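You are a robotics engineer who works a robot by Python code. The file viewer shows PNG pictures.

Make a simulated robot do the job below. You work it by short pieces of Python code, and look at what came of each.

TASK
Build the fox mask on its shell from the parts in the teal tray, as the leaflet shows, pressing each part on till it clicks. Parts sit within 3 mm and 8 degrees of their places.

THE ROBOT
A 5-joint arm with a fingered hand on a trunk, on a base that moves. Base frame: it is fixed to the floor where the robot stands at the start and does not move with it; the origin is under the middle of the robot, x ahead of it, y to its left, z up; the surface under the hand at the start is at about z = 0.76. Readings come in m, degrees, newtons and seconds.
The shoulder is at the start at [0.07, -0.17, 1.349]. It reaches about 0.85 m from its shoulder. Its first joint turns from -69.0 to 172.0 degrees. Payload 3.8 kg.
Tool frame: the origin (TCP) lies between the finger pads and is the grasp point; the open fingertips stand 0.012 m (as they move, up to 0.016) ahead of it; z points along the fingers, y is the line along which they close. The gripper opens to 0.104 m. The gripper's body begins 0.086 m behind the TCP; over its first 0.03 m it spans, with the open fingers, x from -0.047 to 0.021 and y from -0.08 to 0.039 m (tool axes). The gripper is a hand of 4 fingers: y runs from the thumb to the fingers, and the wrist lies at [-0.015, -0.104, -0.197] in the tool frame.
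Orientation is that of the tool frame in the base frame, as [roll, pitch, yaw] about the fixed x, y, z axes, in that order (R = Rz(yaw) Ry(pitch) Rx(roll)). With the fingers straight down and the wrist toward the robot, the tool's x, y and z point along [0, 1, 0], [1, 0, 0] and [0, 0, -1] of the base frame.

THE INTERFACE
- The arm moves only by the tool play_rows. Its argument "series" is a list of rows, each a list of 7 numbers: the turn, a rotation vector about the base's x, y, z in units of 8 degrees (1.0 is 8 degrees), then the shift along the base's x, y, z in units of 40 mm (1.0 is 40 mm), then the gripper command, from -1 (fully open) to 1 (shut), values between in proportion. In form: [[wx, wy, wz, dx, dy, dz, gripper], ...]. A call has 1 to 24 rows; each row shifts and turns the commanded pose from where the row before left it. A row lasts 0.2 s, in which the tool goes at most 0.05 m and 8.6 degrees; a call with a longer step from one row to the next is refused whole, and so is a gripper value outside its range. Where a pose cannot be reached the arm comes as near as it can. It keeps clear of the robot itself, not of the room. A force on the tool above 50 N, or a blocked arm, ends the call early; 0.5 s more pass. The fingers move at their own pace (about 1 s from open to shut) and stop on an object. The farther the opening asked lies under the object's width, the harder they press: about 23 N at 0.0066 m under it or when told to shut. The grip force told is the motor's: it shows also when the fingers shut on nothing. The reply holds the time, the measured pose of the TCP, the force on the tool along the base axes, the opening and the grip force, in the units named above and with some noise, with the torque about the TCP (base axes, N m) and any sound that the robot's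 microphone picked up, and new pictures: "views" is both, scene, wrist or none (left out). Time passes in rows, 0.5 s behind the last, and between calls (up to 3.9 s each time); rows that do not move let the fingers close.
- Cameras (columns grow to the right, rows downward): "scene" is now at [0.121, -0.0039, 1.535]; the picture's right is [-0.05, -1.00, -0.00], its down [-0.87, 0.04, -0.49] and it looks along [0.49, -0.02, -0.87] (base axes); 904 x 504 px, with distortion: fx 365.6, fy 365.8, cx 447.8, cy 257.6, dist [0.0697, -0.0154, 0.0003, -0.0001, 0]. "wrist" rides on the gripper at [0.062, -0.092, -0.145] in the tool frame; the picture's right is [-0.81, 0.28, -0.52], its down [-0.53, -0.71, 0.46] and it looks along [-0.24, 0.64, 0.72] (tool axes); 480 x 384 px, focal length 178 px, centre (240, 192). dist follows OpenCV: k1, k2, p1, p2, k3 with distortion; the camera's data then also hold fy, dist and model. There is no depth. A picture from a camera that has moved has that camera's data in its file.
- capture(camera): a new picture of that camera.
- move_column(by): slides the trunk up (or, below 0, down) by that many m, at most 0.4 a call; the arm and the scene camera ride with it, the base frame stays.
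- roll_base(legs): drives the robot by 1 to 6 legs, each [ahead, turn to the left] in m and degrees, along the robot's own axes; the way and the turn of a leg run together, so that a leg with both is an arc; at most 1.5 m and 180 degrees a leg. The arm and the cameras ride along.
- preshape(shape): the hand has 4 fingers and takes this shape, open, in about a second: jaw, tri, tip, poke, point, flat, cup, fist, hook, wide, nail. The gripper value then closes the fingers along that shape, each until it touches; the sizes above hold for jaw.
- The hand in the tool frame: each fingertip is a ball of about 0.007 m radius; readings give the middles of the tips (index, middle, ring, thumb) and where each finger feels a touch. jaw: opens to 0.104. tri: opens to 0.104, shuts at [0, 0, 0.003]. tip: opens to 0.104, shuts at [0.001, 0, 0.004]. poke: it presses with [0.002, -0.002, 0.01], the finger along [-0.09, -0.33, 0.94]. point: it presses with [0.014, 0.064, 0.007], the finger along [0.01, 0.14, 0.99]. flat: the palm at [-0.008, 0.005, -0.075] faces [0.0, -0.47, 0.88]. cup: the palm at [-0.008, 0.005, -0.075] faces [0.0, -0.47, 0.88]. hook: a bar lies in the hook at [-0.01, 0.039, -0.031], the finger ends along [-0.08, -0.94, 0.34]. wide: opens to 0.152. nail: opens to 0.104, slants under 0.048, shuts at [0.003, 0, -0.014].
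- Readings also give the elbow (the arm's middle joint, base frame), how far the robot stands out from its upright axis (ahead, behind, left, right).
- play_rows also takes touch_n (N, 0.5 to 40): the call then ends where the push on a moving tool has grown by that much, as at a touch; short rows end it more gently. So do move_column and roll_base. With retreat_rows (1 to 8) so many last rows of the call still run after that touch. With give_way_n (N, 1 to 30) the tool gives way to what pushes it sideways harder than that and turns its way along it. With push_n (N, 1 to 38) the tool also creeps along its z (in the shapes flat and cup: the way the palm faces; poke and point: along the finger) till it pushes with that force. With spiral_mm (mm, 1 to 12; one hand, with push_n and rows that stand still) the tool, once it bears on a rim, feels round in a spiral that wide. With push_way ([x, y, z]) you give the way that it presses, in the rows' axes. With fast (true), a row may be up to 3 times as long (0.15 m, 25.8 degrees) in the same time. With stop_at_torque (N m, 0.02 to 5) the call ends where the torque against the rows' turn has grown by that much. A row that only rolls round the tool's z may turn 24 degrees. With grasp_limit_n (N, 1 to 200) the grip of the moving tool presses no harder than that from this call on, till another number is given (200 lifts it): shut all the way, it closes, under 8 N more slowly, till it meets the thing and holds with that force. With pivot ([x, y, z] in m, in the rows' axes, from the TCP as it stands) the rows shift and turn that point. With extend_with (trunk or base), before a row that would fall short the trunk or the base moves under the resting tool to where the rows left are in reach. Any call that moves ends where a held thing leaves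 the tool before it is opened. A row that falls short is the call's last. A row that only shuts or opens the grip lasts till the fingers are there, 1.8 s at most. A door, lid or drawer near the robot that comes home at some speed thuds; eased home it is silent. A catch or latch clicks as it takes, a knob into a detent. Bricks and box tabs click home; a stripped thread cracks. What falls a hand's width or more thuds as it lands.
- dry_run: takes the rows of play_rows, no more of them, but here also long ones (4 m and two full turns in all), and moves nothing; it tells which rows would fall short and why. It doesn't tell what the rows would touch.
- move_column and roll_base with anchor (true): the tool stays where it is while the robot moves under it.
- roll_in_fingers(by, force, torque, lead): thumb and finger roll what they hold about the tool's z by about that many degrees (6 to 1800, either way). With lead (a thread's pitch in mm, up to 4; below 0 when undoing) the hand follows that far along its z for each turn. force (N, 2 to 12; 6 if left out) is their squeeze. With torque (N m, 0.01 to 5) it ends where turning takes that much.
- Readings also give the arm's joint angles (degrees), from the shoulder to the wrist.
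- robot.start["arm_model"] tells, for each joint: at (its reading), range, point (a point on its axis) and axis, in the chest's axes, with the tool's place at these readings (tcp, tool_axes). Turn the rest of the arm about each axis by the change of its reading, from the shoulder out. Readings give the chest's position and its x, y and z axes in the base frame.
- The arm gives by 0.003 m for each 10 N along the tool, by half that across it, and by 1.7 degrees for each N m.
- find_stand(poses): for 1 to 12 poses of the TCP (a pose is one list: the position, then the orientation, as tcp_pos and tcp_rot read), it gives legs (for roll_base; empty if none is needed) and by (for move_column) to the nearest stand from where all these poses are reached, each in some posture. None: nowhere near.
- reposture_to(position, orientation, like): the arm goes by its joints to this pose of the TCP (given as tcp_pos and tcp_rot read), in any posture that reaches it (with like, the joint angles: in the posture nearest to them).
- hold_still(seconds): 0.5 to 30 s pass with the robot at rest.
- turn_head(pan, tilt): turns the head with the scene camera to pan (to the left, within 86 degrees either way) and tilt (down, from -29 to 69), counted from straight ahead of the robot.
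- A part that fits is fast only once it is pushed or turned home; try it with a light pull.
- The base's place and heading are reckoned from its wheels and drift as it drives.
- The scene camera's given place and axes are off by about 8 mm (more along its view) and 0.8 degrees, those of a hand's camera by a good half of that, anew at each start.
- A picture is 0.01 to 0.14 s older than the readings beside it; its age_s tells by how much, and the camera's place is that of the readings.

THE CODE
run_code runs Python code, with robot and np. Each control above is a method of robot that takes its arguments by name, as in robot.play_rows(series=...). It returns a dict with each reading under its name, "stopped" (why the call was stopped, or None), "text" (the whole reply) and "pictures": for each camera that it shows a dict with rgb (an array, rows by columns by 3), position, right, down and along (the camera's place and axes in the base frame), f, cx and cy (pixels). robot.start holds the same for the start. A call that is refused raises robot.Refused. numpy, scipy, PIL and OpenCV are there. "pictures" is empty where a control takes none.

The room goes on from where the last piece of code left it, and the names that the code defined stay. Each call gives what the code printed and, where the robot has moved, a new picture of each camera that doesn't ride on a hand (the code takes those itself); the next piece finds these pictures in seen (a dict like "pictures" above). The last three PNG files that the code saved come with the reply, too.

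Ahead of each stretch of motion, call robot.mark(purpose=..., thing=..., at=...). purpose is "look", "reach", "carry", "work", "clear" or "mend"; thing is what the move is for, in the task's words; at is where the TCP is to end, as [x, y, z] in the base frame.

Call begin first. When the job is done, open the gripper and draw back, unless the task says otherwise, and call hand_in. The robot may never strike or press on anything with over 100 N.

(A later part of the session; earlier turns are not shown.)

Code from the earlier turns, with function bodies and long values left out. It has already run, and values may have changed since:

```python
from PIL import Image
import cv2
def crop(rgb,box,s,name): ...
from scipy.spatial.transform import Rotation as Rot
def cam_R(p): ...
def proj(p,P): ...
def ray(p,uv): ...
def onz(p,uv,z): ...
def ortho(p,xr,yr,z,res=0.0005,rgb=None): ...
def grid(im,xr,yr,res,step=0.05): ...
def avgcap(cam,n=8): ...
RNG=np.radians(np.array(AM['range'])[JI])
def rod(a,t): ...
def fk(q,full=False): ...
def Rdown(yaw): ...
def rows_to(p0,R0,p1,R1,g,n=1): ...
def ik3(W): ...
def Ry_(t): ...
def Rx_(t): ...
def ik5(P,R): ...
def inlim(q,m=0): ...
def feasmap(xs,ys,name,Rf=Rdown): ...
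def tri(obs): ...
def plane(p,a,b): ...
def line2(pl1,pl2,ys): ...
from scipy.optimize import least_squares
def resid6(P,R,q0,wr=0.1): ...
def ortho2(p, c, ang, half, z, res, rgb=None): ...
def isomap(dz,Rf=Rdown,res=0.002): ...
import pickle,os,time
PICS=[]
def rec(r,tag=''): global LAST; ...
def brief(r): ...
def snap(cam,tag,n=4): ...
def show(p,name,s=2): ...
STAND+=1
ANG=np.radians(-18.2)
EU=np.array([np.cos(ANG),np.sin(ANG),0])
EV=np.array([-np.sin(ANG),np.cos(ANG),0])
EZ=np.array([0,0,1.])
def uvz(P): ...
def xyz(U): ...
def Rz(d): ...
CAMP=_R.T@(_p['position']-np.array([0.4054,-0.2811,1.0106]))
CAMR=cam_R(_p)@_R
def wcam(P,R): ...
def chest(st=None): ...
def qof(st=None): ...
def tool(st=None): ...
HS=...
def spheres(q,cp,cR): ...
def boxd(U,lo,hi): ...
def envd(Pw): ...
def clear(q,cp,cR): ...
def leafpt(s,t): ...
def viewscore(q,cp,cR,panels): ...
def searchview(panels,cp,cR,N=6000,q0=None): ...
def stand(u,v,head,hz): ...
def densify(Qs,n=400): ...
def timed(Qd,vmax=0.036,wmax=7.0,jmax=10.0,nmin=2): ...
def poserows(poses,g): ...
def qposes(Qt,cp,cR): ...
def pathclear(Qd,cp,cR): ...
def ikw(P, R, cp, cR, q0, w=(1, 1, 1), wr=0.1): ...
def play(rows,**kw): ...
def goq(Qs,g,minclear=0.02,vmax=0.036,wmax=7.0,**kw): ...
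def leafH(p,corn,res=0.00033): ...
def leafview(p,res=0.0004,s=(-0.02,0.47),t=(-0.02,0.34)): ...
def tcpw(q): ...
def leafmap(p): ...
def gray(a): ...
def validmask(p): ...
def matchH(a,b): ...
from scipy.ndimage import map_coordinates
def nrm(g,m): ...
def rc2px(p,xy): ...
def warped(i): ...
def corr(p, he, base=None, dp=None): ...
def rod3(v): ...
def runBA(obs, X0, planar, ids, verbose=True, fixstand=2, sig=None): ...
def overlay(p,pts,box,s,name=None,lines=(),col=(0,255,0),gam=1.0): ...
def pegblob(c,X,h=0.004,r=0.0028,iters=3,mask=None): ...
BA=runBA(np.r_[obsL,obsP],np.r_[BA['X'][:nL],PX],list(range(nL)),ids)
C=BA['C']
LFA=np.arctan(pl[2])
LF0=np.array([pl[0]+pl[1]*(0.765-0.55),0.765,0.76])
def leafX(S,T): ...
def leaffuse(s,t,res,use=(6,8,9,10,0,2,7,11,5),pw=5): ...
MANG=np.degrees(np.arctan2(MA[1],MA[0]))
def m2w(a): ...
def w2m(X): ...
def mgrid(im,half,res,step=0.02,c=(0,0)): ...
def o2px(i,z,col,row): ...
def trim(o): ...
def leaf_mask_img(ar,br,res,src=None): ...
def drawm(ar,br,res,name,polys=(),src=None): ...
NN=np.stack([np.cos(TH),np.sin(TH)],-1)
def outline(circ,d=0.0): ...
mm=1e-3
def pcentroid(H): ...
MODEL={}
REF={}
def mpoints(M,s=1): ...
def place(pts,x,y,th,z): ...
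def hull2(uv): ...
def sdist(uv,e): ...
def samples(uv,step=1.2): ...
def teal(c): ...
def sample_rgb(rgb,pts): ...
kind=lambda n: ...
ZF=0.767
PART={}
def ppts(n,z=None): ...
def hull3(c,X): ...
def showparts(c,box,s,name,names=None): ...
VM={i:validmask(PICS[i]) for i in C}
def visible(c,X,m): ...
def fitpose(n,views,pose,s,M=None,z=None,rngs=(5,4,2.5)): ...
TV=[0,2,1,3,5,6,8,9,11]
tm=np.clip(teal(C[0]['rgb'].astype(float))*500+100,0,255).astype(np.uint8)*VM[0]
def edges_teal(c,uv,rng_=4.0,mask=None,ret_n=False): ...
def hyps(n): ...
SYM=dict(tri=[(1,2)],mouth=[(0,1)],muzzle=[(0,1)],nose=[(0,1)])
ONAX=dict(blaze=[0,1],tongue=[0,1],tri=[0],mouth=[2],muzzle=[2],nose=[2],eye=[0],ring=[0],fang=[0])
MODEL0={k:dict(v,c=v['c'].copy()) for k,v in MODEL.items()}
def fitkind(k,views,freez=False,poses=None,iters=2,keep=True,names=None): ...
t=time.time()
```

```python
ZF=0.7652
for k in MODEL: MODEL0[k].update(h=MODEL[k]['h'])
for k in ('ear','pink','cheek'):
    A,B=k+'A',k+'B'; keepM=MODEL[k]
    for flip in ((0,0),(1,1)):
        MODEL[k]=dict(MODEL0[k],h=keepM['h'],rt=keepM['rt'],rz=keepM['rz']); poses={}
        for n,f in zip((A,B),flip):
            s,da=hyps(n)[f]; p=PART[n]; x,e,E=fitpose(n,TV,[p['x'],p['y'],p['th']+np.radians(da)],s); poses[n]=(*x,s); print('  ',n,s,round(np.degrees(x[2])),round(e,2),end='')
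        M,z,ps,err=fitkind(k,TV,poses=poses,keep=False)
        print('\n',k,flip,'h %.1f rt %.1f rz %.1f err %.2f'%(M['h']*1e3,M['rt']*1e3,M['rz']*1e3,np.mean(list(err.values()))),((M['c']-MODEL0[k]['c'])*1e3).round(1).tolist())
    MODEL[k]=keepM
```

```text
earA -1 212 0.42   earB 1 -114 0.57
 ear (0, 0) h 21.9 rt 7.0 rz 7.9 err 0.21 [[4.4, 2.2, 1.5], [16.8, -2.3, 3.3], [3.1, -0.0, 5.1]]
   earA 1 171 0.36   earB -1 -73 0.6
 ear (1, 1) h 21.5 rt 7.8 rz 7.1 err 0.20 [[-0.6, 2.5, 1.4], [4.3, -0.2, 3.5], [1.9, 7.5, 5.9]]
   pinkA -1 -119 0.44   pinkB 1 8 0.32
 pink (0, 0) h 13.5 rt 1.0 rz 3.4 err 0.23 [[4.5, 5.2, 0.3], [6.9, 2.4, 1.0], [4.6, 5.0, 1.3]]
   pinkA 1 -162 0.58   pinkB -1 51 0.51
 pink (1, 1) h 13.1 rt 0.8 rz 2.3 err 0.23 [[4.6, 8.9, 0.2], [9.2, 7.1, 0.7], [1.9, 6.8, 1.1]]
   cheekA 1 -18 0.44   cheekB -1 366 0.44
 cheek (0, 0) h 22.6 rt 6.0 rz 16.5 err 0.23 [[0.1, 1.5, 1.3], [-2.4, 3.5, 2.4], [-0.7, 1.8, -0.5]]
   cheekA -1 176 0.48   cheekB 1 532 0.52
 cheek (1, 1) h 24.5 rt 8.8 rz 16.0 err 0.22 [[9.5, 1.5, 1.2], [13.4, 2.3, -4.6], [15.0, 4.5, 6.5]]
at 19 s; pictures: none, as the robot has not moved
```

```python
def align_outline(c,c0):
    # rigid transform that maps hull c onto hull c0 (support functions, free constant offset)
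    h0=(outline(c0)@NN.T).max(0); H=outline(c)
    def f(x): R=rod(EZ,x[2]/50)[:2,:2]; return (((H@R.T+x[:2]*mm)@NN.T).max(0)-h0)*1e3-x[3]
    s=least_squares(f,np.zeros(4)); return s.x[:2]*mm,s.x[2]/50,s.x[3],np.std(s.fun)
def regauge(k,d=None,a=None):
    if d is None: d,a,off,sd=align_outline(MODEL[k]['c'],MODEL0[k]['c'])
    if len(MODEL[k]['c'])==1: return
    if k in ONAX: d=d*[1,0]; a=0
    R=rod(EZ,a)[:2,:2]; MODEL[k]['c'][:,:2]=MODEL[k]['c'][:,:2]@R.T+d
    for n,p in PART.items():
        if kind(n)==k:
            p['th']-=a*p['s']; v=rod(EZ,p['th'])[:2,:2]@(d*[1,p['s']]); p['x']-=v[0]; p['y']-=v[1]
for n in('earA','earB'):
    s,da=hyps(n)[1]; PART[n]['s']=s; PART[n]['th']+=np.radians(da)
MODEL['ear']['c']=MODEL0['ear']['c'].copy()
for n in('earA','earB'):
    p=PART[n]; x,e,E=fitpose(n,TV,[p['x'],p['y'],p['th']],p['s']); p.update(x=x[0],y=x[1],th=x[2])
for k in MODEL:
    M,z,ps,err=fitkind(k,TV); regauge(k); M=MODEL[k]
    print(k,'h %.1f rt %.1f rz %.1f err %.2f'%(M['h']*1e3,M['rt']*1e3,M['rz']*1e3,np.mean(list(err.values()))),((M['c'][:,:2]+REF[k])*1e3).round(1).tolist(),(M['c'][:,2]*1e3).round(1),np.round(align_outline(M['c'],MODEL0[k]['c'])[2:],2))
for n,p in PART.items(): print(n,p['s'],uvz([p['x'],p['y'],0])[:2].round(3),'turn needed',round((MANG-np.degrees(p['th'])+180)%360-180))
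showparts(C[0],(320,170,580,335),5,'a.png');showparts(C[1],(0,40,250,300),4,'b.png');
polys=[outline(M['c'])+REF[k] for k,M in MODEL.items()]; polys+=[p*[1,-1] for p in polys]
drawm((-0.17,0.17),(-0.14,0.14),0.0003,'c.png',polys)
```

```text
brow h 14.5 rt 3.7 rz 4.3 err 0.19 [[35.2, 29.9], [40.9, 58.1]] [7.8 6.2] [0.66 0.23]
blaze h 13.8 rt 3.5 rz 1.5 err 0.12 [[27.9, -0.0], [-3.9, -0.0]] [10.2  5.3] [-1.17  0.57]
eye h 14.8 rt 5.9 rz 3.4 err 0.33 [[-2.2, 43.7]] [17.5] [0.54 0.  ]
ring h 18.0 rt 1.1 rz 4.0 err 0.18 [[-2.2, 43.7]] [24.6] [0.61 0.  ]
ear h 21.5 rt 7.8 rz 7.1 err 0.20 [[152.8, 105.3], [56.6, 97.5], [80.5, 54.4]] [ 6.4 12.5 13.9] [0.5  0.57]
tri h 22.3 rt 11.0 rz 11.9 err 0.21 [[91.5, 0.0], [58.0, 12.7], [58.0, -12.7]] [ 5.  10.3 10.3] [-0.07  0.61]
pink h 14.7 rt 7.3 rz 2.6 err 0.23 [[126.7, 97.8], [71.6, 92.0], [84.4, 67.1]] [4.2 6.9 7.3] [-0.08  0.58]
cheek h 24.1 rt 9.1 rz 15.9 err 0.22 [[-69.3, 124.7], [-56.3, 74.1], [-76.5, 69.7]] [ 5.5 21.4 14.5] [0.38 0.34]
mouth h 22.0 rt 2.1 rz 5.0 err 0.18 [[-110.5, 18.6], [-110.5, -18.6], [-130.4, 0.0]] [18.8 18.8 18.4] [0.12 0.31]
tongue h 14.5 rt 3.1 rz 4.6 err 0.14 [[-108.9, -0.0], [-137.4, -0.0]] [12.2  9.9] [1.15 0.84]
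fang h 28.7 rt 6.2 rz 14.2 err 0.20 [[-109.0, 22.7]] [6.7] [0.24 0.  ]
muzzle h 47.2 rt 12.5 rz 27.7 err 0.27 [[-60.8, 18.6], [-60.8, -18.6], [-46.4, -0.0]] [27.1 27.1 18.6] [1.16 0.34]
nose h 15.0 rt 3.1 rz 3.8 err 0.09 [[-51.8, 10.8], [-51.8, -10.8], [-63.7, -0.0]] [8.6 8.6 7.6] [-0.29  0.34]
tongue 1 [0.653 0.394] turn needed -85
earA 1 [0.642 0.304] turn needed 171
eyeA 1 [0.693 0.217] turn needed 51
mouth 1 [0.687 0.116] turn needed 99
ringA 1 [0.724 0.012] turn needed 9
browA 1 [ 0.719 -0.055] turn needed 81
muzzle 1 [0.642 0.002] turn needed -153
fangA 1 [0.553 0.299] turn needed 153
fangB 1 [0.585 0.081] turn needed 174
earB -1 [0.547 0.178] turn needed 55
ringB 1 [0.483 0.308] turn needed 89
cheekA 1 [0.446 0.213] turn needed 0
pinkA -1 [0.397 0.321] turn needed 102
eyeB 1 [0.383 0.234] turn needed -168
tri 1 [0.51  0.061] turn needed 42
pinkB 1 [ 0.508 -0.02 ] turn needed -26
browB 1 [ 0.509 -0.091] turn needed 100
cheekB -1 [0.424 0.082] turn needed -24
blaze 1 [ 0.432 -0.008] turn needed -93
nose 1 [ 0.456 -0.111] turn needed -19
at 19 s; pictures: a.png, b.png, c.png
```

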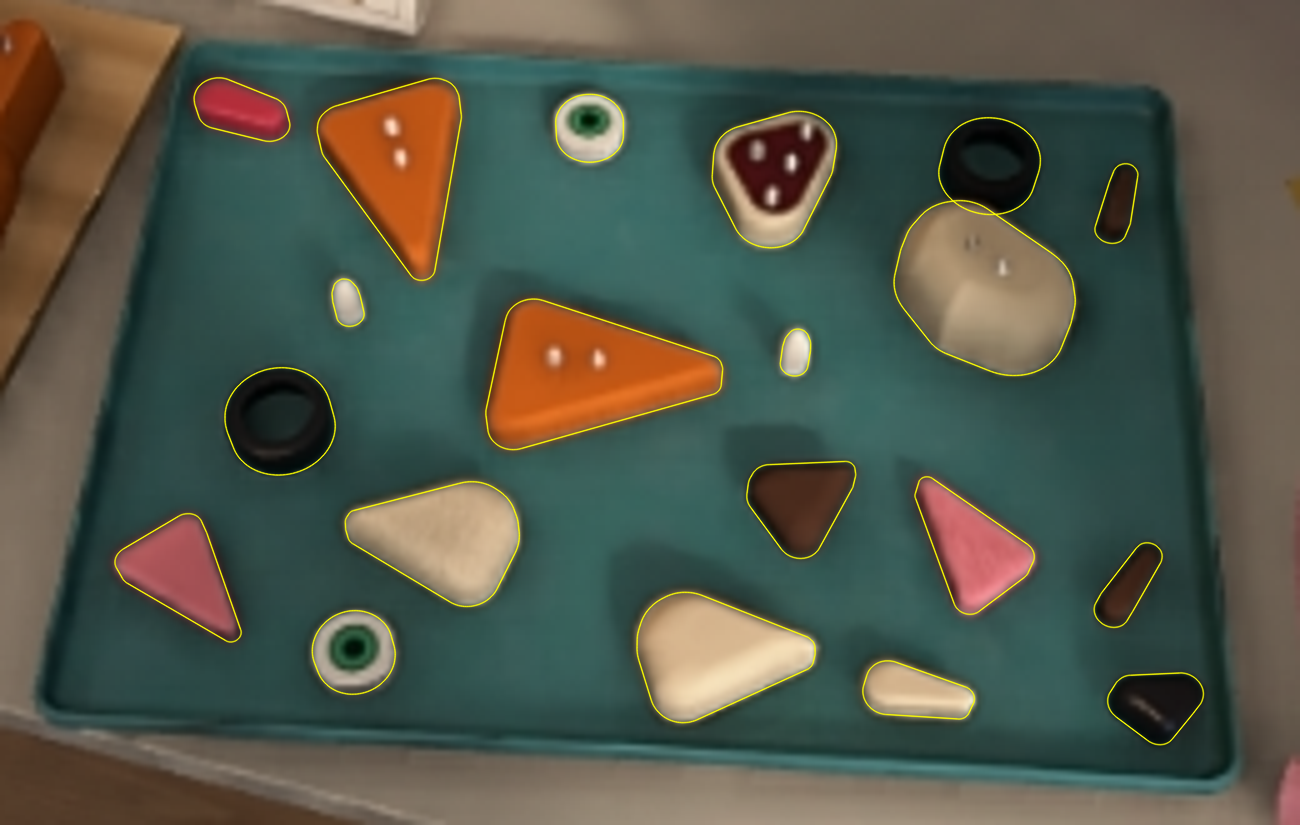

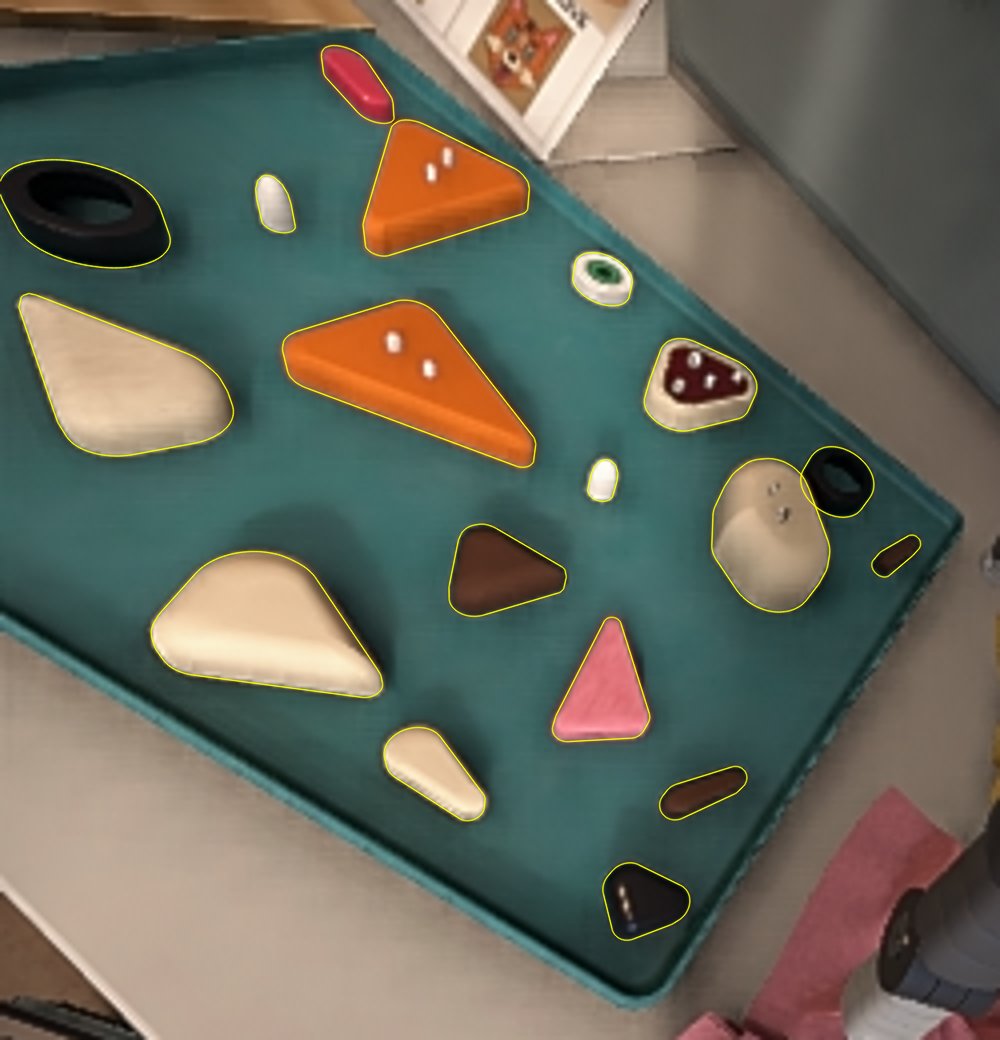

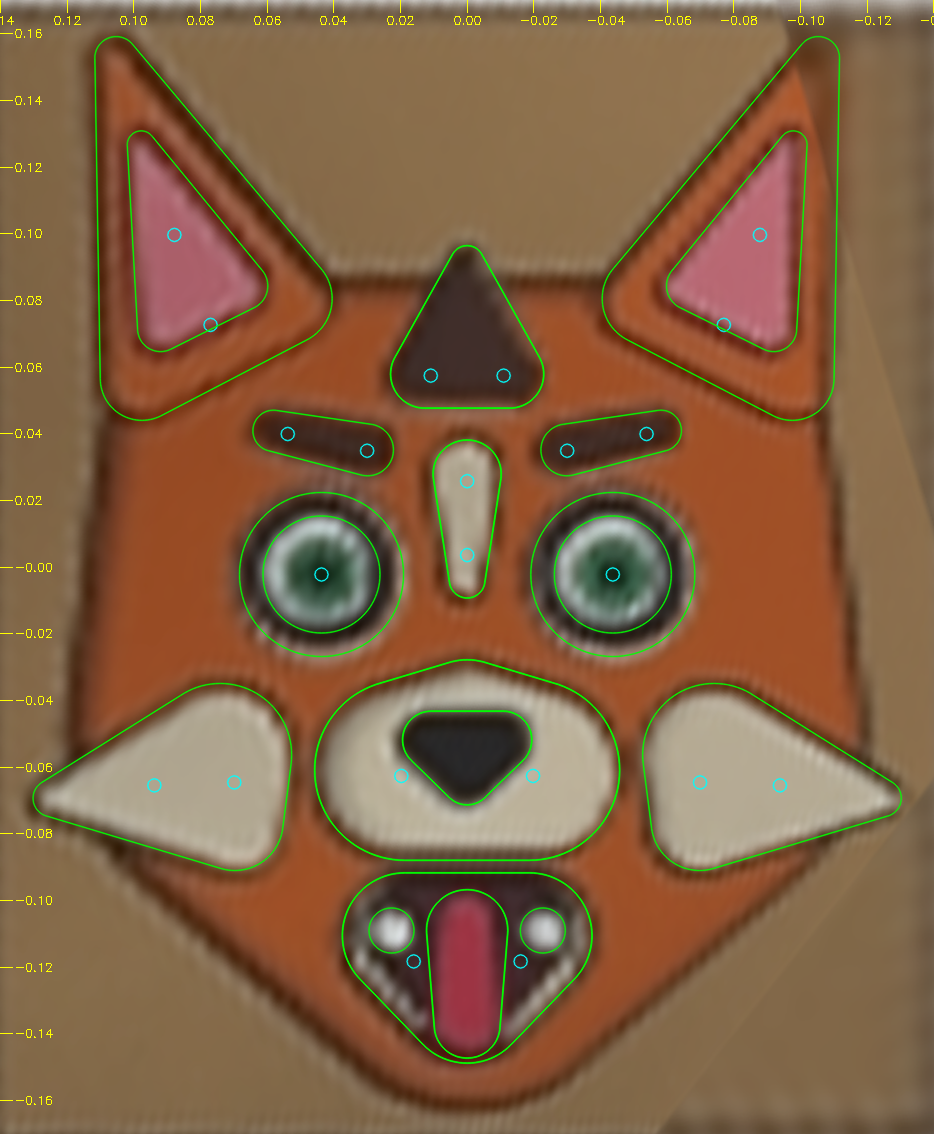

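```python
c=MODEL['tongue']['c']; MODEL['tongue']['c']=c[::-1]*[-1,1,1]; PART['tongue']['th']+=np.pi; MODEL0['tongue']['c']=np.array([[-106.5,0,9.9],[-135,0,12]])*mm-np.r_[REF['tongue'],0]; regauge('tongue')
print((MODEL['tongue']['c'][:,:2]+REF['tongue'])*1e3,MODEL['tongue']['c'][:,2]*1e3)
# better shelf corner and feet
print('shelf',[ (uvz(a),b) for a,b in [tri([(C[0],(384.5,66)),(C[2],(976/1.5,147/1.5)),(C[3],(100+1328/5,40+368/5))])]])
print('feet',uvz(onz(C[0],[[296,349],[506,409]],0.0)),uvz(onz(C[4],[[517,299]],0.0)),'edge',uvz(onz(C[0],[[158,272],[330,321],[560,380],[725,428]],0.762)))
def envd(Pw):
    U=uvz(Pw); out={}
    out['table']=boxd(U,(0.31,-1.5,0.70),(1.0,0.8,0.79))
    out['shell']=boxd(U,(0.36,0.455,0.7),(0.69,0.72,SHELLTOP))
    out['shelf']=boxd(U,(0.69,-1.5,1.07),(1.0,0.335,1.125))
    D=U-LF0; L=np.stack([D[...,0]*np.cos(LFA)-D[...,2]*np.sin(LFA),D[...,1],D[...,0]*np.sin(LFA)+D[...,2]*np.cos(LFA)],-1)
    out['leaf']=boxd(L,(-0.003,-0.44,0),(0.2,0.0,0.32)); out['wall']=0.95-U[...,0]
    return out
SHELLTOP=0.835
def RzV(t):
    c,s=np.cos(t),np.sin(t); o=np.zeros_like(c); l=np.ones_like(c)
    return np.stack([np.stack([c,-s,o],-1),np.stack([s,c,o],-1),np.stack([o,o,l],-1)],-2)
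def chk(P,R,u,v,h,hz,br=0):
    Rb=RzV(np.radians(h)); B=u[...,None]*EU+v[...,None]*EV+hz*EZ
    Pl=np.einsum('...ji,...j->...i',Rb,P-B); Rl=np.swapaxes(Rb,-1,-2)@R
    return ik5(Pl,Rl)[br]
def umax(v): return np.interp(v,[-0.3,0.1,0.22,0.45,0.6,0.9],[0.015,0.015,0.05,0.05,0.015,0.015])
def armclear(q,cp,cR):
    S,r=spheres(q,cp,cR); k=np.r_[12:len(S)]; E=envd(S); 
    return min(min((E[n]-r)[len(HS)-4:].min() for n in('table','shell')),min((E[n]-r).min() for n in('shelf','leaf','wall')))
def stands_for(P,R,hz=1.3496,us=np.arange(-0.13,0.051,0.02),hs=np.arange(-20,131,4.),gzmax=1.3,dv=0.02):
    vs=np.arange(-0.75,1.0,dv); U,H,V=np.meshgrid(us,hs,vs,indexing='ij')
    q,e=chk(P,R,U,V,H,hz); k=(e[...,1:]*e[...,:-1]<0)&inlim(q[...,1:,:],0)
    u=U[...,1:][k];h=H[...,1:][k];v1=V[...,1:][k];v0=v1-dv; e0=e[...,:-1][k]
    if not len(u): return []
    for it in range(10):
        vm=(v0+v1)/2; em=chk(P,R,u,vm,h,hz)[1]; s=em*e0>0; v0=np.where(s,vm,v0); v1=np.where(s,v1,vm)
    v=(v0+v1)/2; q,e=chk(P,R,u,v,h,hz)
    G=np.stack([np.degrees(chk(P+0.002*d,R,u,v,h,hz)[1]-e)*5 for d in np.eye(3)],-1); gz=np.abs(G[:,2]); gxy=np.linalg.norm(G[:,:2],axis=1)
    qh,eh=chk(P+[0,0,0.06],R,u,v,h,hz); qd=np.degrees(q)
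    ok=inlim(q,8)&inlim(qh,3)&(qd[:,2]>22)&(qd[:,1]>3)&(gz<gzmax)&(gxy<3)&(u<=umax(v))&(np.abs(e)<0.002)&(v>-0.5)
    return [dict(u=u[i],v=v[i],h=h[i],q=q[i],gz=gz[i],gxy=gxy[i],hz=hz,eh=np.degrees(eh[i])) for i in np.nonzero(ok)[0]]
def sclear(s): return armclear(s['q'],*stand(s['u'],s['v'],s['h'],s['hz']))
def yawrow(P,hz=1.3496):
    out=''
    for yaw in range(-90,270,10):
        S=stands_for(P,Rdown(yaw),hz,us=np.array([-0.12,-0.07,-0.03,0.01,0.04]),hs=np.arange(-20,131,6.)); S.sort(key=lambda s:s['gz'])
        g=next((s['gz'] for s in S[:40] if sclear(s)>0.03),None); out+='.' if g is None else str(int(min(g*5,9)))
    return out
t=time.time(); print(' '*9+''.join('%-9d'%a for a in range(-90,270,90)))
for n in('blaze','browA','browB','earA','earB','muzzle','mouth','tongue','pinkA','ringA'): print('%-8s'%n,yawrow(np.array([PART[n]['x'],PART[n]['y'],0.772])))
for n,a in dict(blaze=(15,0),earL=(90,83),earR=(90,-83),mouth=(-118,0),cheekL=(-64,75)).items(): print('%-8s'%n,yawrow(m2w([a[0]*mm,a[1]*mm,0.822])))
print(time.time()-t)
```

```text
[[-106.387    -0.    ]
 [-134.8428   -0.    ]] [ 9.8744 12.1876]
shelf [(array([0.6961, 0.3142, 1.0989]), [2.0, 2.1, 0.6])]
feet [[ 0.3458  0.7356  0.    ]
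 [ 0.3534 -0.1464  0.    ]] [[0.3615 0.7345 0.    ]] edge [[ 0.3111  0.7597  0.762 ]
 [ 0.3051  0.345   0.762 ]
 [ 0.318  -0.1498  0.762 ]
 [ 0.32   -0.4493  0.762 ]]
         -90      0        90       180      
blaze    ..4.444444332100000000014...........
browA    ...........54322112.................
browB    ....4444443321100000002.............
earA     .....444444432......................
earB     .....44444432110000000..............
muzzle   ......55455432100000................
mouth    .......655554210000.................
tongue   ....................................
pinkA    ...44444443320000000000025..........
ringA    ..........65432111..................
blaze    ......4444442110000000..............
earL     ......444434321000000...............
earR     .....5444443211000000...............
mouth    ......4455543210000000003...........
cheekL   ......44445432100000000.............
27.981043338775635
at 19 s; pictures: none, as the robot has not moved
```

```python
def sethand(gap):
    global HS
    w=gap/2+0.007
    HS=np.array([[0,w,0.003,0.008],[0,-w,0.003,0.008],[0.003,w+0.008,-0.02,0.011],[0,-w-0.008,-0.02,0.012],[0.005,max(w+0.008,0.03),-0.05,0.013],[0,-max(w+0.005,0.035),-0.05,0.015],[-0.03,0.0,-0.05,0.016],[-0.03,0.025,-0.06,0.016],[0.005,0.025,-0.08,0.016],
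                 [-0.012,-0.02,-0.1,0.05],[-0.012,-0.06,-0.145,0.045],[0.062,-0.092,-0.145,0.03],[-0.015,-0.104,-0.197,0.055]])
sethand(0.03)
def Rgrip(yaw,tilt=0): return Rdown(yaw)@rod(np.array([0,1.,0]),np.radians(tilt))
def yawrow(P,hz=1.3496,tilt=0,gzmax=2.0):
    out=''
    for yaw in range(-90,270,10):
        S=stands_for(P,Rgrip(yaw,tilt),hz,us=np.array([-0.12,-0.07,-0.03,0.01,0.045]),hs=np.arange(-20,131,6.),gzmax=gzmax,dv=0.03); S.sort(key=lambda s:s['gz'])
        g=next((s['gz'] for s in S[:25] if sclear(s)>0.025),None); out+='.' if g is None else str(int(min(g*5,9)))
    return out
print(' '*18+''.join('%-9d'%a for a in range(-90,270,90)))
for n in('browA','browB'):
  for hz,tl in ((1.2,0),(1.27,0),(1.35,0),(1.45,0),(1.27,25),(1.35,25),(1.27,-25),(1.35,-25)):
    print('%-7s %.2f %4d'%(n,hz,tl),yawrow(np.array([PART[n]['x'],PART[n]['y'],0.772]),hz,tl))
for hz,tl in ((1.27,0),(1.35,0),(1.45,0),(1.35,25),(1.35,-25)):
    print('%-7s %.2f %4d'%('place',hz,tl),yawrow(m2w([0.038,0,0.822]),hz,tl))
```

```text
-90      0        90       180      
browA   1.20    0 ......33322211000000................
browA   1.27    0 .......544433210000.................
browA   1.35    0 ..........75432211..................
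browA   1.45    0 ....................................
browA   1.27   25 ....................................
browA   1.35   25 ....................................
browA   1.27  -25 ...........765532100000.............
browA   1.35  -25 .............865310000036...........
browB   1.20    0 ......3333221110000000..............
browB   1.27    0 ....444343322110000000..............
browB   1.35    0 ....4444443321000000002.............
browB   1.45    0 ....5444444110000000001358..........
browB   1.27   25 ....................................
browB   1.35   25 ....................................
browB   1.27  -25 ........555554321100000002..........
browB   1.35  -25 .......5555555300100000000147.......
place   1.27    0 ......4333322100000000..............
place   1.35    0 .....44444432110000000..............
place   1.45    0 ....6444344432100000001368..........
place   1.35   25 ....................................
place   1.35  -25 .........55555542100000000..........
at 19 s; pictures: none, as the robot has not moved
```

```python
# odometry frame -> my world frame: ODO=(dx,dy,dth), X_world=Rz(dth) X_odo+d
ODO=np.zeros(3)
def o2w(X): return np.asarray(X)@rod(EZ,ODO[2]).T+[ODO[0],ODO[1],0]
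def chestw(st=None):
    cp,cR=chest(st); return o2w(cp),rod(EZ,ODO[2])@cR
def toolw(st=None):
    p,R=tool(st); return o2w(p),rod(EZ,ODO[2])@R
def curstand():
    cp,cR=chestw(); U=uvz(cp); return dict(u=U[0],v=U[1],h=np.degrees(np.arctan2(cR[1,0],cR[0,0])),hz=U[2],q=qof())
def arcvec(h,t): # displacement in (u,v) per unit length, heading h (deg, world), turn t (deg)
    a=np.radians(h+t/2)-ANG; k=np.sinc(np.radians(t)/2/np.pi); return np.stack([k*np.cos(a),k*np.sin(a)],-1)
def legpath(s,legs,n=8):
    u,v,h=s['u'],s['v'],s['h']; out=[(u,v,h)]
    for a,t in legs:
        for f in np.linspace(0,1,n+1)[1:]: d=arcvec(h,t*f)*a*f; out.append((u+d[0],v+d[1],h+t*f))
        u,v,h=out[-1]
    return np.array(out)
def baseplan(s0,s1,full=True):
    d=np.array([s1['u']-s0['u'],s1['v']-s0['v']]); dh=s1['h']-s0['h']; cands=[]
    e=arcvec(s0['h'],dh); a=d@e/(e@e)
    if np.linalg.norm(d-a*e)<0.004: cands.append((np.hypot(a,0.3*np.radians(dh)),[[a,dh]]))
    t1=np.arange(-120,121,3.)+0.01; t2=dh-t1; e1=arcvec(s0['h'],t1); e2=arcvec(s0['h']+t1,t2); det=e1[:,0]*e2[:,1]-e1[:,1]*e2[:,0]
    a1=(d[0]*e2[:,1]-d[1]*e2[:,0])/det; a2=(e1[:,0]*d[1]-e1[:,1]*d[0])/det
    c=np.hypot(a1,0.3*np.radians(t1))+np.hypot(a2,0.3*np.radians(t2))+0.08+0.1*((a1*a2<0)&(np.minimum(abs(a1),abs(a2))>0.02))
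    cands+=[(c[i],[[a1[i],t1[i]],[a2[i],t2[i]]]) for i in np.argsort(c)[:(40 if full else 1)]]
    L=np.linalg.norm(d); b=np.degrees(np.arctan2(d[1],d[0])+ANG)
    for sg in(1,-1):
        ta=((b+(0 if sg>0 else 180))-s0['h']+180)%360-180; cands.append((L+0.3*np.radians(abs(ta)+abs(dh-ta))+0.16,[[0,ta],[sg*L,0],[0,dh-ta]]))
    cands.sort(key=lambda a:a[0])
    if not full: return cands[0]
    for c,legs in cands:
        P=legpath(s0,legs)
        if (P[1:,0]<=np.maximum(umax(P[1:,1])+0.004,s0['u']+0.001)).all() and P[:,2].min()>-35 and P[:,2].max()<150 and P[:,0].min()>-0.3: return c,[[float(a),float(t)] for a,t in legs]
    return 9,None
def scost(s): return 0.25*s['gz']+0.05*s['gxy']+0.3*max(0,1-np.degrees(np.minimum(s['q']-RNG[:,0],RNG[:,1]-s['q']).min())/20)+0.3*max(0,1-np.degrees(s['q'][2])/45)
def fmt(s): return 'u %.3f v %.3f h %.0f hz %.2f gz %.2f gxy %.2f q %s'%(s['u'],s['v'],s['h'],s['hz'],s.get('gz',0),s.get('gxy',0),np.degrees(s['q']).round())
def hzcost(a,b): d=abs(a['hz']-b['hz']); return 0 if d<0.004 else 0.15+d
def jcost(a,b): return 0.05*np.abs(a['q']-b['q']).max()
def candidates(P,R,hzs,gzmax=1.4,n=120,minc=0.028):
    S=[s for hz in hzs for s in stands_for(P,R,hz,us=np.arange(-0.13,0.051,0.02),hs=np.arange(-20,131,3.),gzmax=gzmax,dv=0.025)]
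    S.sort(key=scost); S=S[::max(1,len(S)//(2*n))]
    return [s for s in S if sclear(s)>minc]
def planpair(s0,SA,SB,top=1):
    ca=np.array([baseplan(s0,a,False)[0]+scost(a)*0.6+hzcost(s0,a)+jcost(s0,a) for a in SA]); res=[]
    cb=np.array([scost(b) for b in SB]); ub=np.array([[b['u'],b['v'],b['h']] for b in SB])
    for i in np.argsort(ca)[:40]:
        a=SA[i]; lb=np.hypot(np.hypot(ub[:,0]-a['u'],ub[:,1]-a['v']),0.3*np.radians(ub[:,2]-a['h']))+cb+np.array([hzcost(a,b) for b in SB])
        for j in np.argsort(lb)[:25]: res.append((ca[i]+baseplan(a,SB[j],False)[0]+cb[j]+hzcost(a,SB[j])+jcost(a,SB[j]),i,j))
    res.sort(); out=[]
    for c,i,j in res[:60]:
        c1,l1=baseplan(s0,SA[i]); c2,l2=baseplan(SA[i],SB[j]); out.append((c1+c2+scost(SA[i])*0.6+cb[j]+hzcost(s0,SA[i])+hzcost(SA[i],SB[j])+jcost(s0,SA[i])+jcost(SA[i],SB[j]),SA[i],SB[j],l1,l2))
    out.sort(key=lambda a:a[0]); return out[:top]
def target(n,s=None,z=None):
    k=kind(n); s=s or PART[n]['s']; X=m2w(np.r_[REF[k]*[1,s],0]); return X[0],X[1],np.radians(MANG)
def grasp_pose(pose,G,z):
    x,y,th=pose; P=place(np.array([[G['a'],G['b'],0]]),x,y,th,z+G['dz'])[0]; return P,Rgrip(np.degrees(th)+G['phi']+90,G.get('tilt',0))
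def ppose(n): p=PART[n]; return p['x'],p['y'],p['th']
ZFACE=0.8142
G=dict(a=0.0,b=0.0,phi=-90,dz=0.012)
t=time.time(); s0=curstand(); print(fmt(s0))
SA=candidates(*grasp_pose(ppose('blaze'),G,ZF),[1.3496]); SB=candidates(*grasp_pose(target('blaze'),G,ZFACE),[1.3496]); print(len(SA),len(SB))
for c,a,b,l1,l2 in planpair(s0,SA,SB,4): print(round(c,2),fmt(a),'\n    ',fmt(b),np.round(l1,2).tolist(),np.round(l2,2).tolist())
print(time.time()-t)
```

```text
u 0.000 v -0.001 h 72 hz 1.35 gz 0.00 gxy 0.00 q [  7.  49.  54. -12. -15.]
151 41
2.21 u -0.010 v -0.236 h 85 hz 1.35 gz 1.18 gxy 1.29 q [-47.  44. 104. -73. 129.] 
     u -0.130 v 0.552 h 40 hz 1.35 gz 0.95 gxy 2.05 q [ 27.  34.  43. -98. 125.] [[-0.12, -11.99], [-0.11, 24.73]] [[0.54, 6.01], [0.28, -51.01]]
2.22 u 0.010 v -0.251 h 88 hz 1.35 gz 1.21 gxy 1.36 q [-47.  42. 105. -76. 130.] 
     u -0.130 v 0.552 h 40 hz 1.35 gz 0.95 gxy 2.05 q [ 27.  34.  43. -98. 125.] [[-0.15, -2.99], [-0.1, 18.73]] [[0.56, 3.01], [0.28, -51.01]]
2.23 u -0.010 v -0.236 h 85 hz 1.35 gz 1.18 gxy 1.29 q [-47.  44. 104. -73. 129.] 
     u -0.130 v 0.519 h 43 hz 1.35 gz 1.06 gxy 2.31 q [ 30.  34.  39. -97. 126.] [[-0.12, -11.99], [-0.11, 24.73]] [[0.51, 6.01], [0.27, -48.01]]
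2.23 u -0.010 v -0.236 h 85 hz 1.35 gz 1.18 gxy 1.29 q [-47.  44. 104. -73. 129.] 
     u -0.130 v 0.587 h 37 hz 1.35 gz 0.90 gxy 1.90 q [ 25.  34.  47. -98. 123.] [[-0.12, -11.99], [-0.11, 24.73]] [[0.57, 6.01], [0.29, -54.01]]
0.8390147686004639
at 19 s; pictures: none, as the robot has not moved
```

```python
VMIN=-0.16
def candidates(P,R,hzs,gzmax=1.4,n=150,minc=0.028):
    S=[s for hz in hzs for s in stands_for(P,R,hz,us=np.arange(-0.19,0.051,0.02),hs=np.arange(-20,131,3.),gzmax=gzmax,dv=0.025) if s['v']>VMIN]
    S.sort(key=scost); S=S[::max(1,len(S)//(2*n))]
    return [s for s in S if sclear(s)>minc]
SA=candidates(*grasp_pose(ppose('blaze'),G,ZF),[1.3496]); SB=candidates(*grasp_pose(target('blaze'),G,ZFACE),[1.3496]); print(len(SA),len(SB))
for c,a,b,l1,l2 in planpair(s0,SA,SB,6): print(round(c,2),fmt(a),'\n    ',fmt(b),np.round(l1,2).tolist(),np.round(l2,2).tolist())
```

```text
169 47
2.41 u -0.010 v 0.156 h 10 hz 1.35 gz 0.28 gxy 0.97 q [-30.  31. 105. -44.  48.] 
     u -0.130 v 0.552 h 40 hz 1.35 gz 0.95 gxy 2.05 q [ 27.  34.  43. -98. 125.] [[0.17, 0.01], [-0.02, -62.27]] [[0.0, 78.65], [0.41, 0.0], [0.0, -48.65]]
2.42 u -0.010 v 0.156 h 10 hz 1.35 gz 0.28 gxy 0.97 q [-30.  31. 105. -44.  48.] 
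     u -0.130 v 0.587 h 37 hz 1.35 gz 0.90 gxy 1.90 q [ 25.  34.  47. -98. 123.] [[0.17, 0.01], [-0.02, -62.27]] [[0.0, 77.34], [0.45, 0.0], [0.0, -50.34]]
2.42 u 0.010 v 0.164 h 7 hz 1.35 gz 0.24 gxy 0.95 q [-31.  29. 106. -43.  44.] 
     u -0.130 v 0.552 h 40 hz 1.35 gz 0.95 gxy 2.05 q [ 27.  34.  43. -98. 125.] [[0.18, -11.99], [-0.01, -53.27]] [[0.0, 84.64], [0.41, 0.0], [0.0, -51.64]]
2.42 u 0.010 v 0.164 h 7 hz 1.35 gz 0.24 gxy 0.95 q [-31.  29. 106. -43.  44.] 
     u -0.130 v 0.587 h 37 hz 1.35 gz 0.90 gxy 1.90 q [ 25.  34.  47. -98. 123.] [[0.18, -11.99], [-0.01, -53.27]] [[0.0, 83.1], [0.45, 0.0], [0.0, -53.1]]
2.44 u -0.010 v 0.156 h 10 hz 1.35 gz 0.28 gxy 0.97 q [-30.  31. 105. -44.  48.] 
     u -0.130 v 0.519 h 43 hz 1.35 gz 1.06 gxy 2.31 q [ 30.  34.  39. -97. 126.] [[0.17, 0.01], [-0.02, -62.27]] [[0.0, 80.09], [0.38, 0.0], [0.0, -47.09]]
2.44 u -0.010 v 0.156 h 10 hz 1.35 gz 0.28 gxy 0.97 q [-30.  31. 105. -44.  48.] 
     u -0.130 v 0.625 h 34 hz 1.35 gz 0.89 gxy 1.83 q [ 23.  34.  49. -98. 121.] [[0.17, 0.01], [-0.02, -62.27]] [[0.0, 76.16], [0.48, 0.0], [0.0, -52.16]]
at 19 s; pictures: none, as the robot has not moved
```

```python
HW=BA['hw'].copy(); HSC=BA['hs'].copy()
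def wc(p,odo=None,dp=None): return corr(p,HW if p['cam']=='wrist' else HSC,ODO if odo is None else odo,dp)
LS=(0.0,0.46); LT=(-0.01,0.32); LR=0.0006
_S,_T=np.meshgrid(np.arange(LS[0],LS[1],LR),np.arange(LT[1],LT[0],-LR)); LXG=leafX(_S,_T)
def leafrect(c,m):
    uv=proj(c,LXG).astype(np.float32); uv[((LXG-c['position'])@c['along'])<0.02]=-99
    g=cv2.remap(gray(c['rgb']),uv[...,0],uv[...,1],cv2.INTER_CUBIC); mk=cv2.remap(m,uv[...,0],uv[...,1],cv2.INTER_NEAREST)
    sc=np.minimum(np.linalg.norm(np.gradient(uv,axis=0),axis=-1),np.linalg.norm(np.gradient(uv,axis=1),axis=-1))/LR/1000
    return nrm(g,mk).astype(np.float32),mk,sc
_w=[leafrect(C[i],VM[i] if i not in(0,2,7) else validmask(PICS[i])) for i in (0,2,6,8,9,10,7)]
LREF=np.nan_to_num(np.nanmedian(np.array([np.where(m>0,g,np.nan) for g,m,sc in _w]),0)).astype(np.float32)
_m=np.zeros(LREF.shape,np.uint8); _m[60:-45,60:-60]=1
LFP=cv2.goodFeaturesToTrack(LREF,130,0.03,26,mask=_m,blockSize=11)[:,0].astype(int)
def leafobs(c,m,s,thr=0.85,w=18):
    g,mk,sc=leafrect(c,m); gp=np.pad(g,s+w); out=[]
    for x,y in LFP:
        if not mk[y-w:y+w+1,x-w:x+w+1].all() or sc[y,x]<0.28: continue
        cc=cv2.matchTemplate(gp[y:y+2*(s+w)+1,x:x+2*(s+w)+1],LREF[y-w:y+w+1,x-w:x+w+1],cv2.TM_CCOEFF_NORMED); a,b=np.unravel_index(cc.argmax(),cc.shape)
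        if cc[a,b]<thr or min(a,b)==0 or max(a,b)==2*s: continue
        dx=0.5*(cc[a,b-1]-cc[a,b+1])/(cc[a,b-1]-2*cc[a,b]+cc[a,b+1]); dy=0.5*(cc[a-1,b]-cc[a+1,b])/(cc[a-1,b]-2*cc[a,b]+cc[a+1,b])
        out.append(np.r_[LXG[y,x],proj(c,leafX(np.array(LS[0]+(x+b-s+dx)*LR),np.array(LT[1]-(y+a-s+dy)*LR)))])
    return np.array(out).reshape(-1,5)
def handmask(p):
    # generic mask of the hand in a wrist picture from the finger readings
    m=np.ones((384,480),np.uint8); m[:2]=0;m[-2:]=0;m[:,:2]=0;m[:,-2:]=0
    cv2.fillPoly(m,[np.array([(278,150),(288,131),(310,128),(480,155),(480,384),(411,320),(336,260),(322,238),(280,200)])],0)
    c=corr(dict(position=CAMP,right=CAMR[0],down=CAMR[1],along=CAMR[2],f=178.1,cx=240.,cy=192.),HW); ft=np.array(p['state']['fingertips'])
    for tip,root,r0,r1 in ((ft[0],(292,160),11,17),(ft[3],(292,222),15,32)):
        u=proj(c,tip)
        for t in np.linspace(0,1,14): cv2.circle(m,tuple(np.round(u*(1-t)+np.array(root)*t).astype(int).tolist()),int(r0+(r1-r0)*t),0,-1)
    return m
def picmask(p): return handmask(p) if p['cam']=='wrist' else validmask(p)
def odo_about(x,Pc,odo):
    # small move x=(dx,dy,dth) about the world point Pc, put on top of odo
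    R=rod(EZ,x[2])[:2,:2]; d=R@(odo[:2]-Pc[:2])+Pc[:2]+x[:2]; return np.array([d[0],d[1],odo[2]+x[2]])
def reg_leaf(p,odo,searches=(45,10,5)):
    m=picmask(p); n=0;e=9
    for s in searches:
        c=wc(p,odo); o=leafobs(c,m,s,0.8 if s>20 else 0.88)
        if len(o)<8: return odo,len(o),9
        Pc=c['position']; f=lambda x:np.r_[(proj(wc(p,odo_about(x,Pc,odo)),o[:,:3])-o[:,3:]).ravel(),x/[0.05,0.05,0.1]]
        x=np.zeros(3)
        for fs in(3,0.5): x=least_squares(f,x,loss='cauchy',f_scale=fs,x_scale=[1e-3,1e-3,2e-3]).x
        r=np.linalg.norm(f(x)[:-3].reshape(-1,2),axis=1); odo=odo_about(x,Pc,odo); n=int((r<1).sum()); e=np.median(r)
    return odo,n,e
for i in(0,2,7,11,6,9): o,n,e=reg_leaf(PICS[i],np.zeros(3)); print(i,o*[1e3,1e3,57.3],n,round(e,2))
print({k:v*[1e3,1e3,57.3] for k,v in BA['base'].items()})
def sweepclear(q,s0,legs,hz=None):
    C_=[clear(q,*stand(u,v,h,hz or s0['hz'])) for u,v,h in legpath(s0,legs)]; return {k:round(min(c[k] for c in C_),3) for k in C_[0]}
def hoverq(s,P,R,dz,w=(1,1,0.3)): return ikw(P+[0,0,dz],R,*stand(s['u'],s['v'],s['h'],s['hz']),s['q'],w=w)
c,a,b,l1,l2=planpair(s0,SA,SB,1)[0]; P_,R__=grasp_pose(ppose('blaze'),G,ZF); qh,e,d=hoverq(a,P_,R__,0.10); print(np.degrees(qh),e,sweepclear(qh,s0,l1))
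cp,cR=chestw(); Qt=timed(densify([qof(),qh])); print(pathclear(Qt,cp,cR)); print(np.array([uvz(p) for p,R in qposes(Qt,cp,cR)]).round(3))
```

```text
0 [ 2.7575 -0.0953  0.9337] 127 0.05
2 [1.2727 0.2993 0.4011] 128 0.04
7 [ 0.1309 -0.224   0.0029] 104 0.04
11 [ 0.1781 -0.6702  0.0264] 71 0.06
6 [-2.4955  1.0703 -0.1621] 79 0.16
9 [ 0.1198 -0.7027  0.0472] 89 0.12
{0: array([2.6603, 0.0616, 0.9129]), 1: array([ 1.1595, -0.0993,  0.4131])}
[-37.051   45.9515 125.3177 -60.2557  65.9511] [-0.8592 -1.5345 -3.7834] {'table': 0.076, 'shell': 0.032, 'shelf': 0.208, 'leaf': 0.267, 'wall': 0.435}
{'table': 0.055, 'shell': 0.021, 'shelf': 0.074, 'leaf': 0.079, 'wall': 0.233}
[[0.702 0.49  0.917]
 [0.686 0.488 0.91 ]
 [0.654 0.481 0.897]
 [0.622 0.472 0.886]
 [0.59  0.461 0.876]
 [0.559 0.447 0.869]
 [0.528 0.433 0.863]
 [0.497 0.416 0.86 ]
 [0.467 0.398 0.859]
 [0.438 0.379 0.859]
 [0.409 0.359 0.863]
 [0.382 0.338 0.868]
 [0.36  0.321 0.874]
 [0.351 0.313 0.877]]
at 19 s; pictures: none, as the robot has not moved
```

```python
def gcmd(gap): return float(np.clip(1-2*gap/0.104,-1,1))
def w2o(X): return (np.asarray(X)-[ODO[0],ODO[1],0])@rod(EZ,ODO[2])
def mark(purpose,thing,Pw): robot.mark(purpose=purpose,thing=thing,at=[round(float(a),4) for a in w2o(Pw)])
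def goq(Qs,g,minclear=0.02,vmax=0.036,wmax=7.0,**kw):
    cp,cR=chest(); Qt=timed(densify([qof()]+list(Qs)),vmax,wmax); ps=qposes(Qt,cp,cR)
    c=pathclear(Qt,*chestw())
    if minclear is not None and min(c.values())<minclear: raise Exception(f'clearance {c}')
    ps[0]=tool()
    if np.ndim(g)==1 and len(g)==2: g=np.linspace(g[0],g[1],len(ps))[1:]
    r=play(poserows(ps,g),**kw); p,R=tool()
    print('err mm',((p-ps[-1][0])*1000).round(1),'deg',Rot.from_matrix(R@ps[-1][1].T).as_rotvec(degrees=True).round(2),'dq',np.degrees(qof()-Qt[-1]).round(1),'rows',len(ps)-1, r['stopped'] or '')
    return r
GONE=[]
def snap2(cam,tag,n=4):
    p=snap(cam,tag,n); p['gone']=tuple(GONE); p['odo']=ODO.copy(); return p
def roll(legs,tag,reg=True):
    global STAND,ODO
    r=rec(robot.roll_base(legs=[[float(a),float(t)] for a,t in legs])); STAND+=1
    if r['stopped']: print('STOPPED',r['stopped'])
    p=snap2('scene',tag,3)
    if reg:
        o,n,e=reg_leaf(p,ODO); s_=curstand()
        if n>=12 and e<0.4: ODO=o; p['odo']=o.copy()
        s=curstand(); print('scene reg n',n,'e %.2f'%e,'shift mm %.1f %.1f deg %.2f'%((s['u']-s_['u'])*1e3,(s['v']-s_['v'])*1e3,s['h']-s_['h']),'| stand u %.3f v %.3f h %.1f'%(s['u'],s['v'],s['h']))
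    return r,p
print((BA['x'][18+6:18+6+66].reshape(-1,6)*np.r_[[57.3]*3,[1e3]*3]).round(2))
qh,e,d=hoverq(a,P_,R__,0.11); SPICK=a
qm,e,d=ikw(xyz([0.54,0.37,0.905]),Rdown(95),*chestw(),np.radians([-12,50,90,-50,40]),w=(1,1,0.01)); print(np.degrees(qm))
mark('reach','cream blaze',P_)
r=rec(robot.preshape(shape='tip'))
r=goq([qm],gcmd(0.036),minclear=0.025); brief(r); print(r['fingertips']); b=snap2('wrist','tray1'); show(b,'a.png')
r=goq([qh],gcmd(0.036),minclear=0.025); b=snap2('wrist','tray2'); show(b,'b.png')
print(sweepclear(qof(),curstand(),l1))
```

```text
[[-0.01  0.   -0.01  0.02 -0.01 -0.03]
 [-0.01 -0.03  0.   -0.01 -0.04  0.05]
 [ 0.04 -0.01  0.11  0.04  0.43  0.02]
 [-0.01  0.04 -0.13 -0.17 -0.58 -0.25]
 [ 0.01 -0.03  0.04  0.34  0.16  0.02]
 [-0.03  0.    0.02 -0.28  0.08  0.3 ]
 [ 0.04  0.03 -0.03  0.05 -0.06 -0.1 ]
 [ 0.   -0.    0.01 -0.02  0.01  0.  ]
 [ 0.01 -0.    0.    0.01  0.04 -0.01]
 [-0.01 -0.   -0.01  0.   -0.02  0.02]
 [-0.01 -0.   -0.01  0.02 -0.01 -0.02]]
[  11.6422   39.4902   79.0795 -113.3176  112.2459]
err mm [ 1.4  1.4 -0.1] deg [ 0.06 -0.08  0.  ] dq [ 0.1  0.1 -0.3  0.3 -0. ] rows 24 
tcp_pos [0.6299, 0.1844, 0.9049] | tcp_rot [174.6, 0.1, 33.7] | ft_force [0.4, 0.5, -0.4] | finger_gap 0.0349 | gripper_force 0.0 | joint [11.7, 39.6, 0.0, 78.8, 0.0, -113.0, 112.2] | robot [0.003, 0.0063, 72.4] | chest [-0.0, -0.0009, 1.3496] 
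    joints allow a turn about the tool's z of : [0.0, -10.0]
[[0.0002, 0.0251, 0.0035], [-0.0081, -0.0039, -0.0469], [-0.025, -0.007, -0.0548], [0.0007, -0.0256, 0.0037]]
err mm [-0.7 -1.2 -1.4] deg [-0.23  0.16  0.04] dq [-0.3  0.1  0.1 -0.1  0. ] rows 16 
{'table': 0.085, 'shell': 0.041, 'shelf': 0.203, 'leaf': 0.272, 'wall': 0.437}
at 31 s; pictures: scene, a.png, b.png
```

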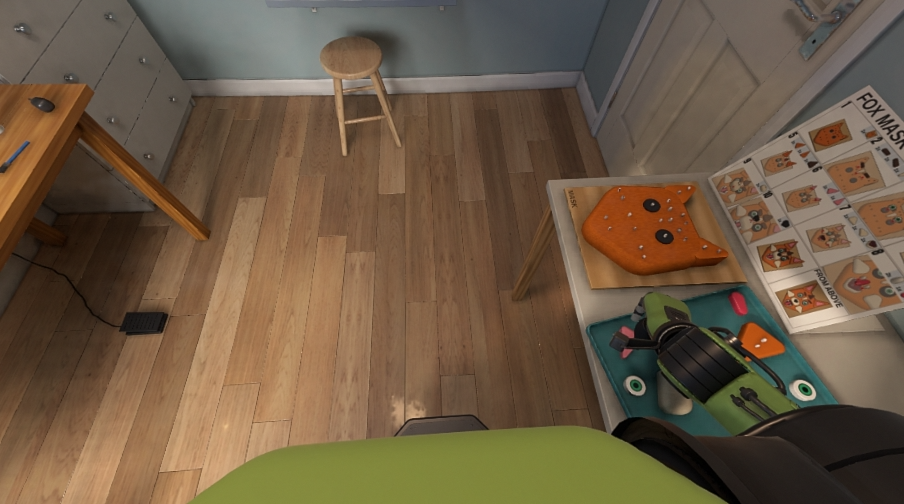

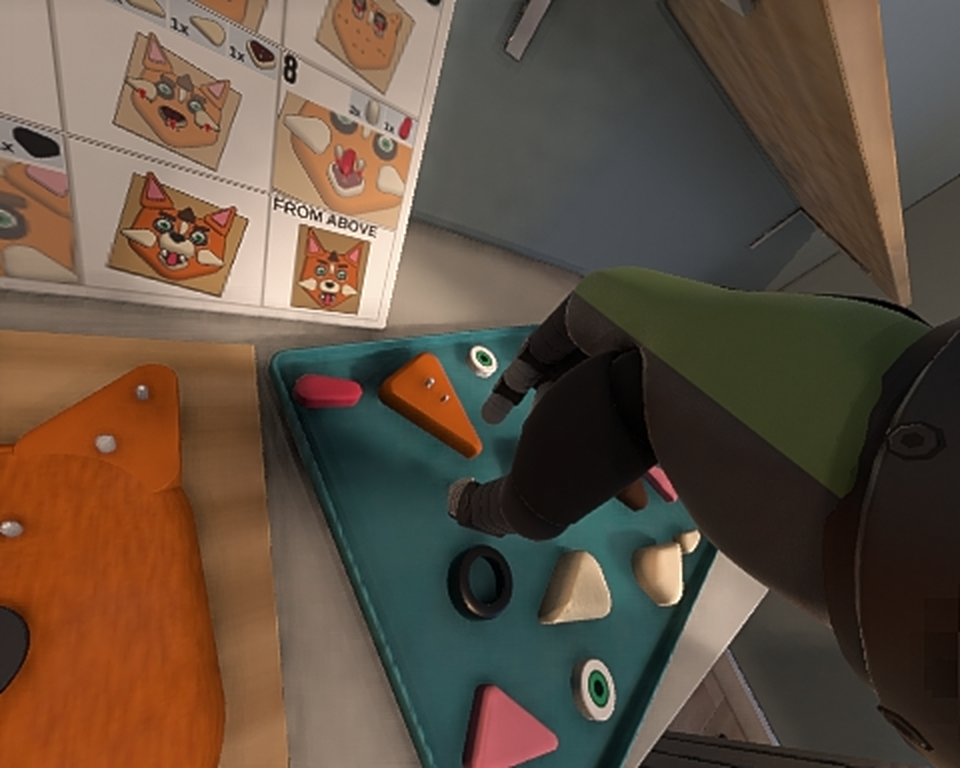

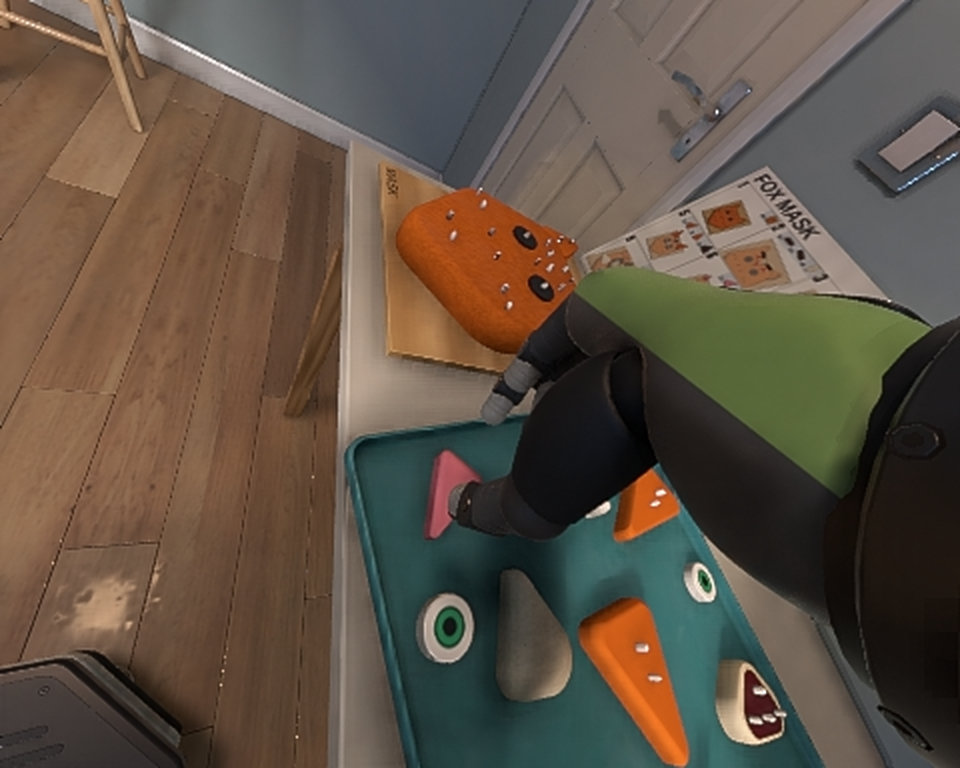

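```python
r,p=roll([l1[0],[l1[1][0]/2,l1[1][1]/2]],'mid'); b=snap2('wrist','tray3'); show(b,'a.png')
s=curstand(); dh=SPICK['h']-s['h']; print(dh)
r,p=roll([[l1[1][0]/2,dh]],'pick'); brief(r); b=snap2('wrist','tray4'); show(b,'b.png')
print(fmt(SPICK))
```

```text
scene reg n 129 e 0.04 shift mm 0.9 1.0 deg 0.43 | stand u -0.002 v 0.165 h 40.4
-30.37132538727846
scene reg n 129 e 0.05 shift mm 1.2 0.3 deg 0.46 | stand u -0.008 v 0.159 h 10.0
tcp_pos [0.401, -0.1481, 0.886] | tcp_rot [178.1, 0.4, 70.4] | ft_force [-0.3, -0.6, 0.7] | finger_gap 0.0349 | gripper_force 0.1 | joint [-38.3, 48.5, 0.0, 127.2, 0.0, -61.4, 68.7] | robot [0.0425, 0.1526, 9.2] | chest [0.0394, 0.1526, 1.3492] 
u -0.010 v 0.156 h 10 hz 1.35 gz 0.28 gxy 0.97 q [-30.  31. 105. -44.  48.]
at 36 s; pictures: scene, a.png, b.png
```

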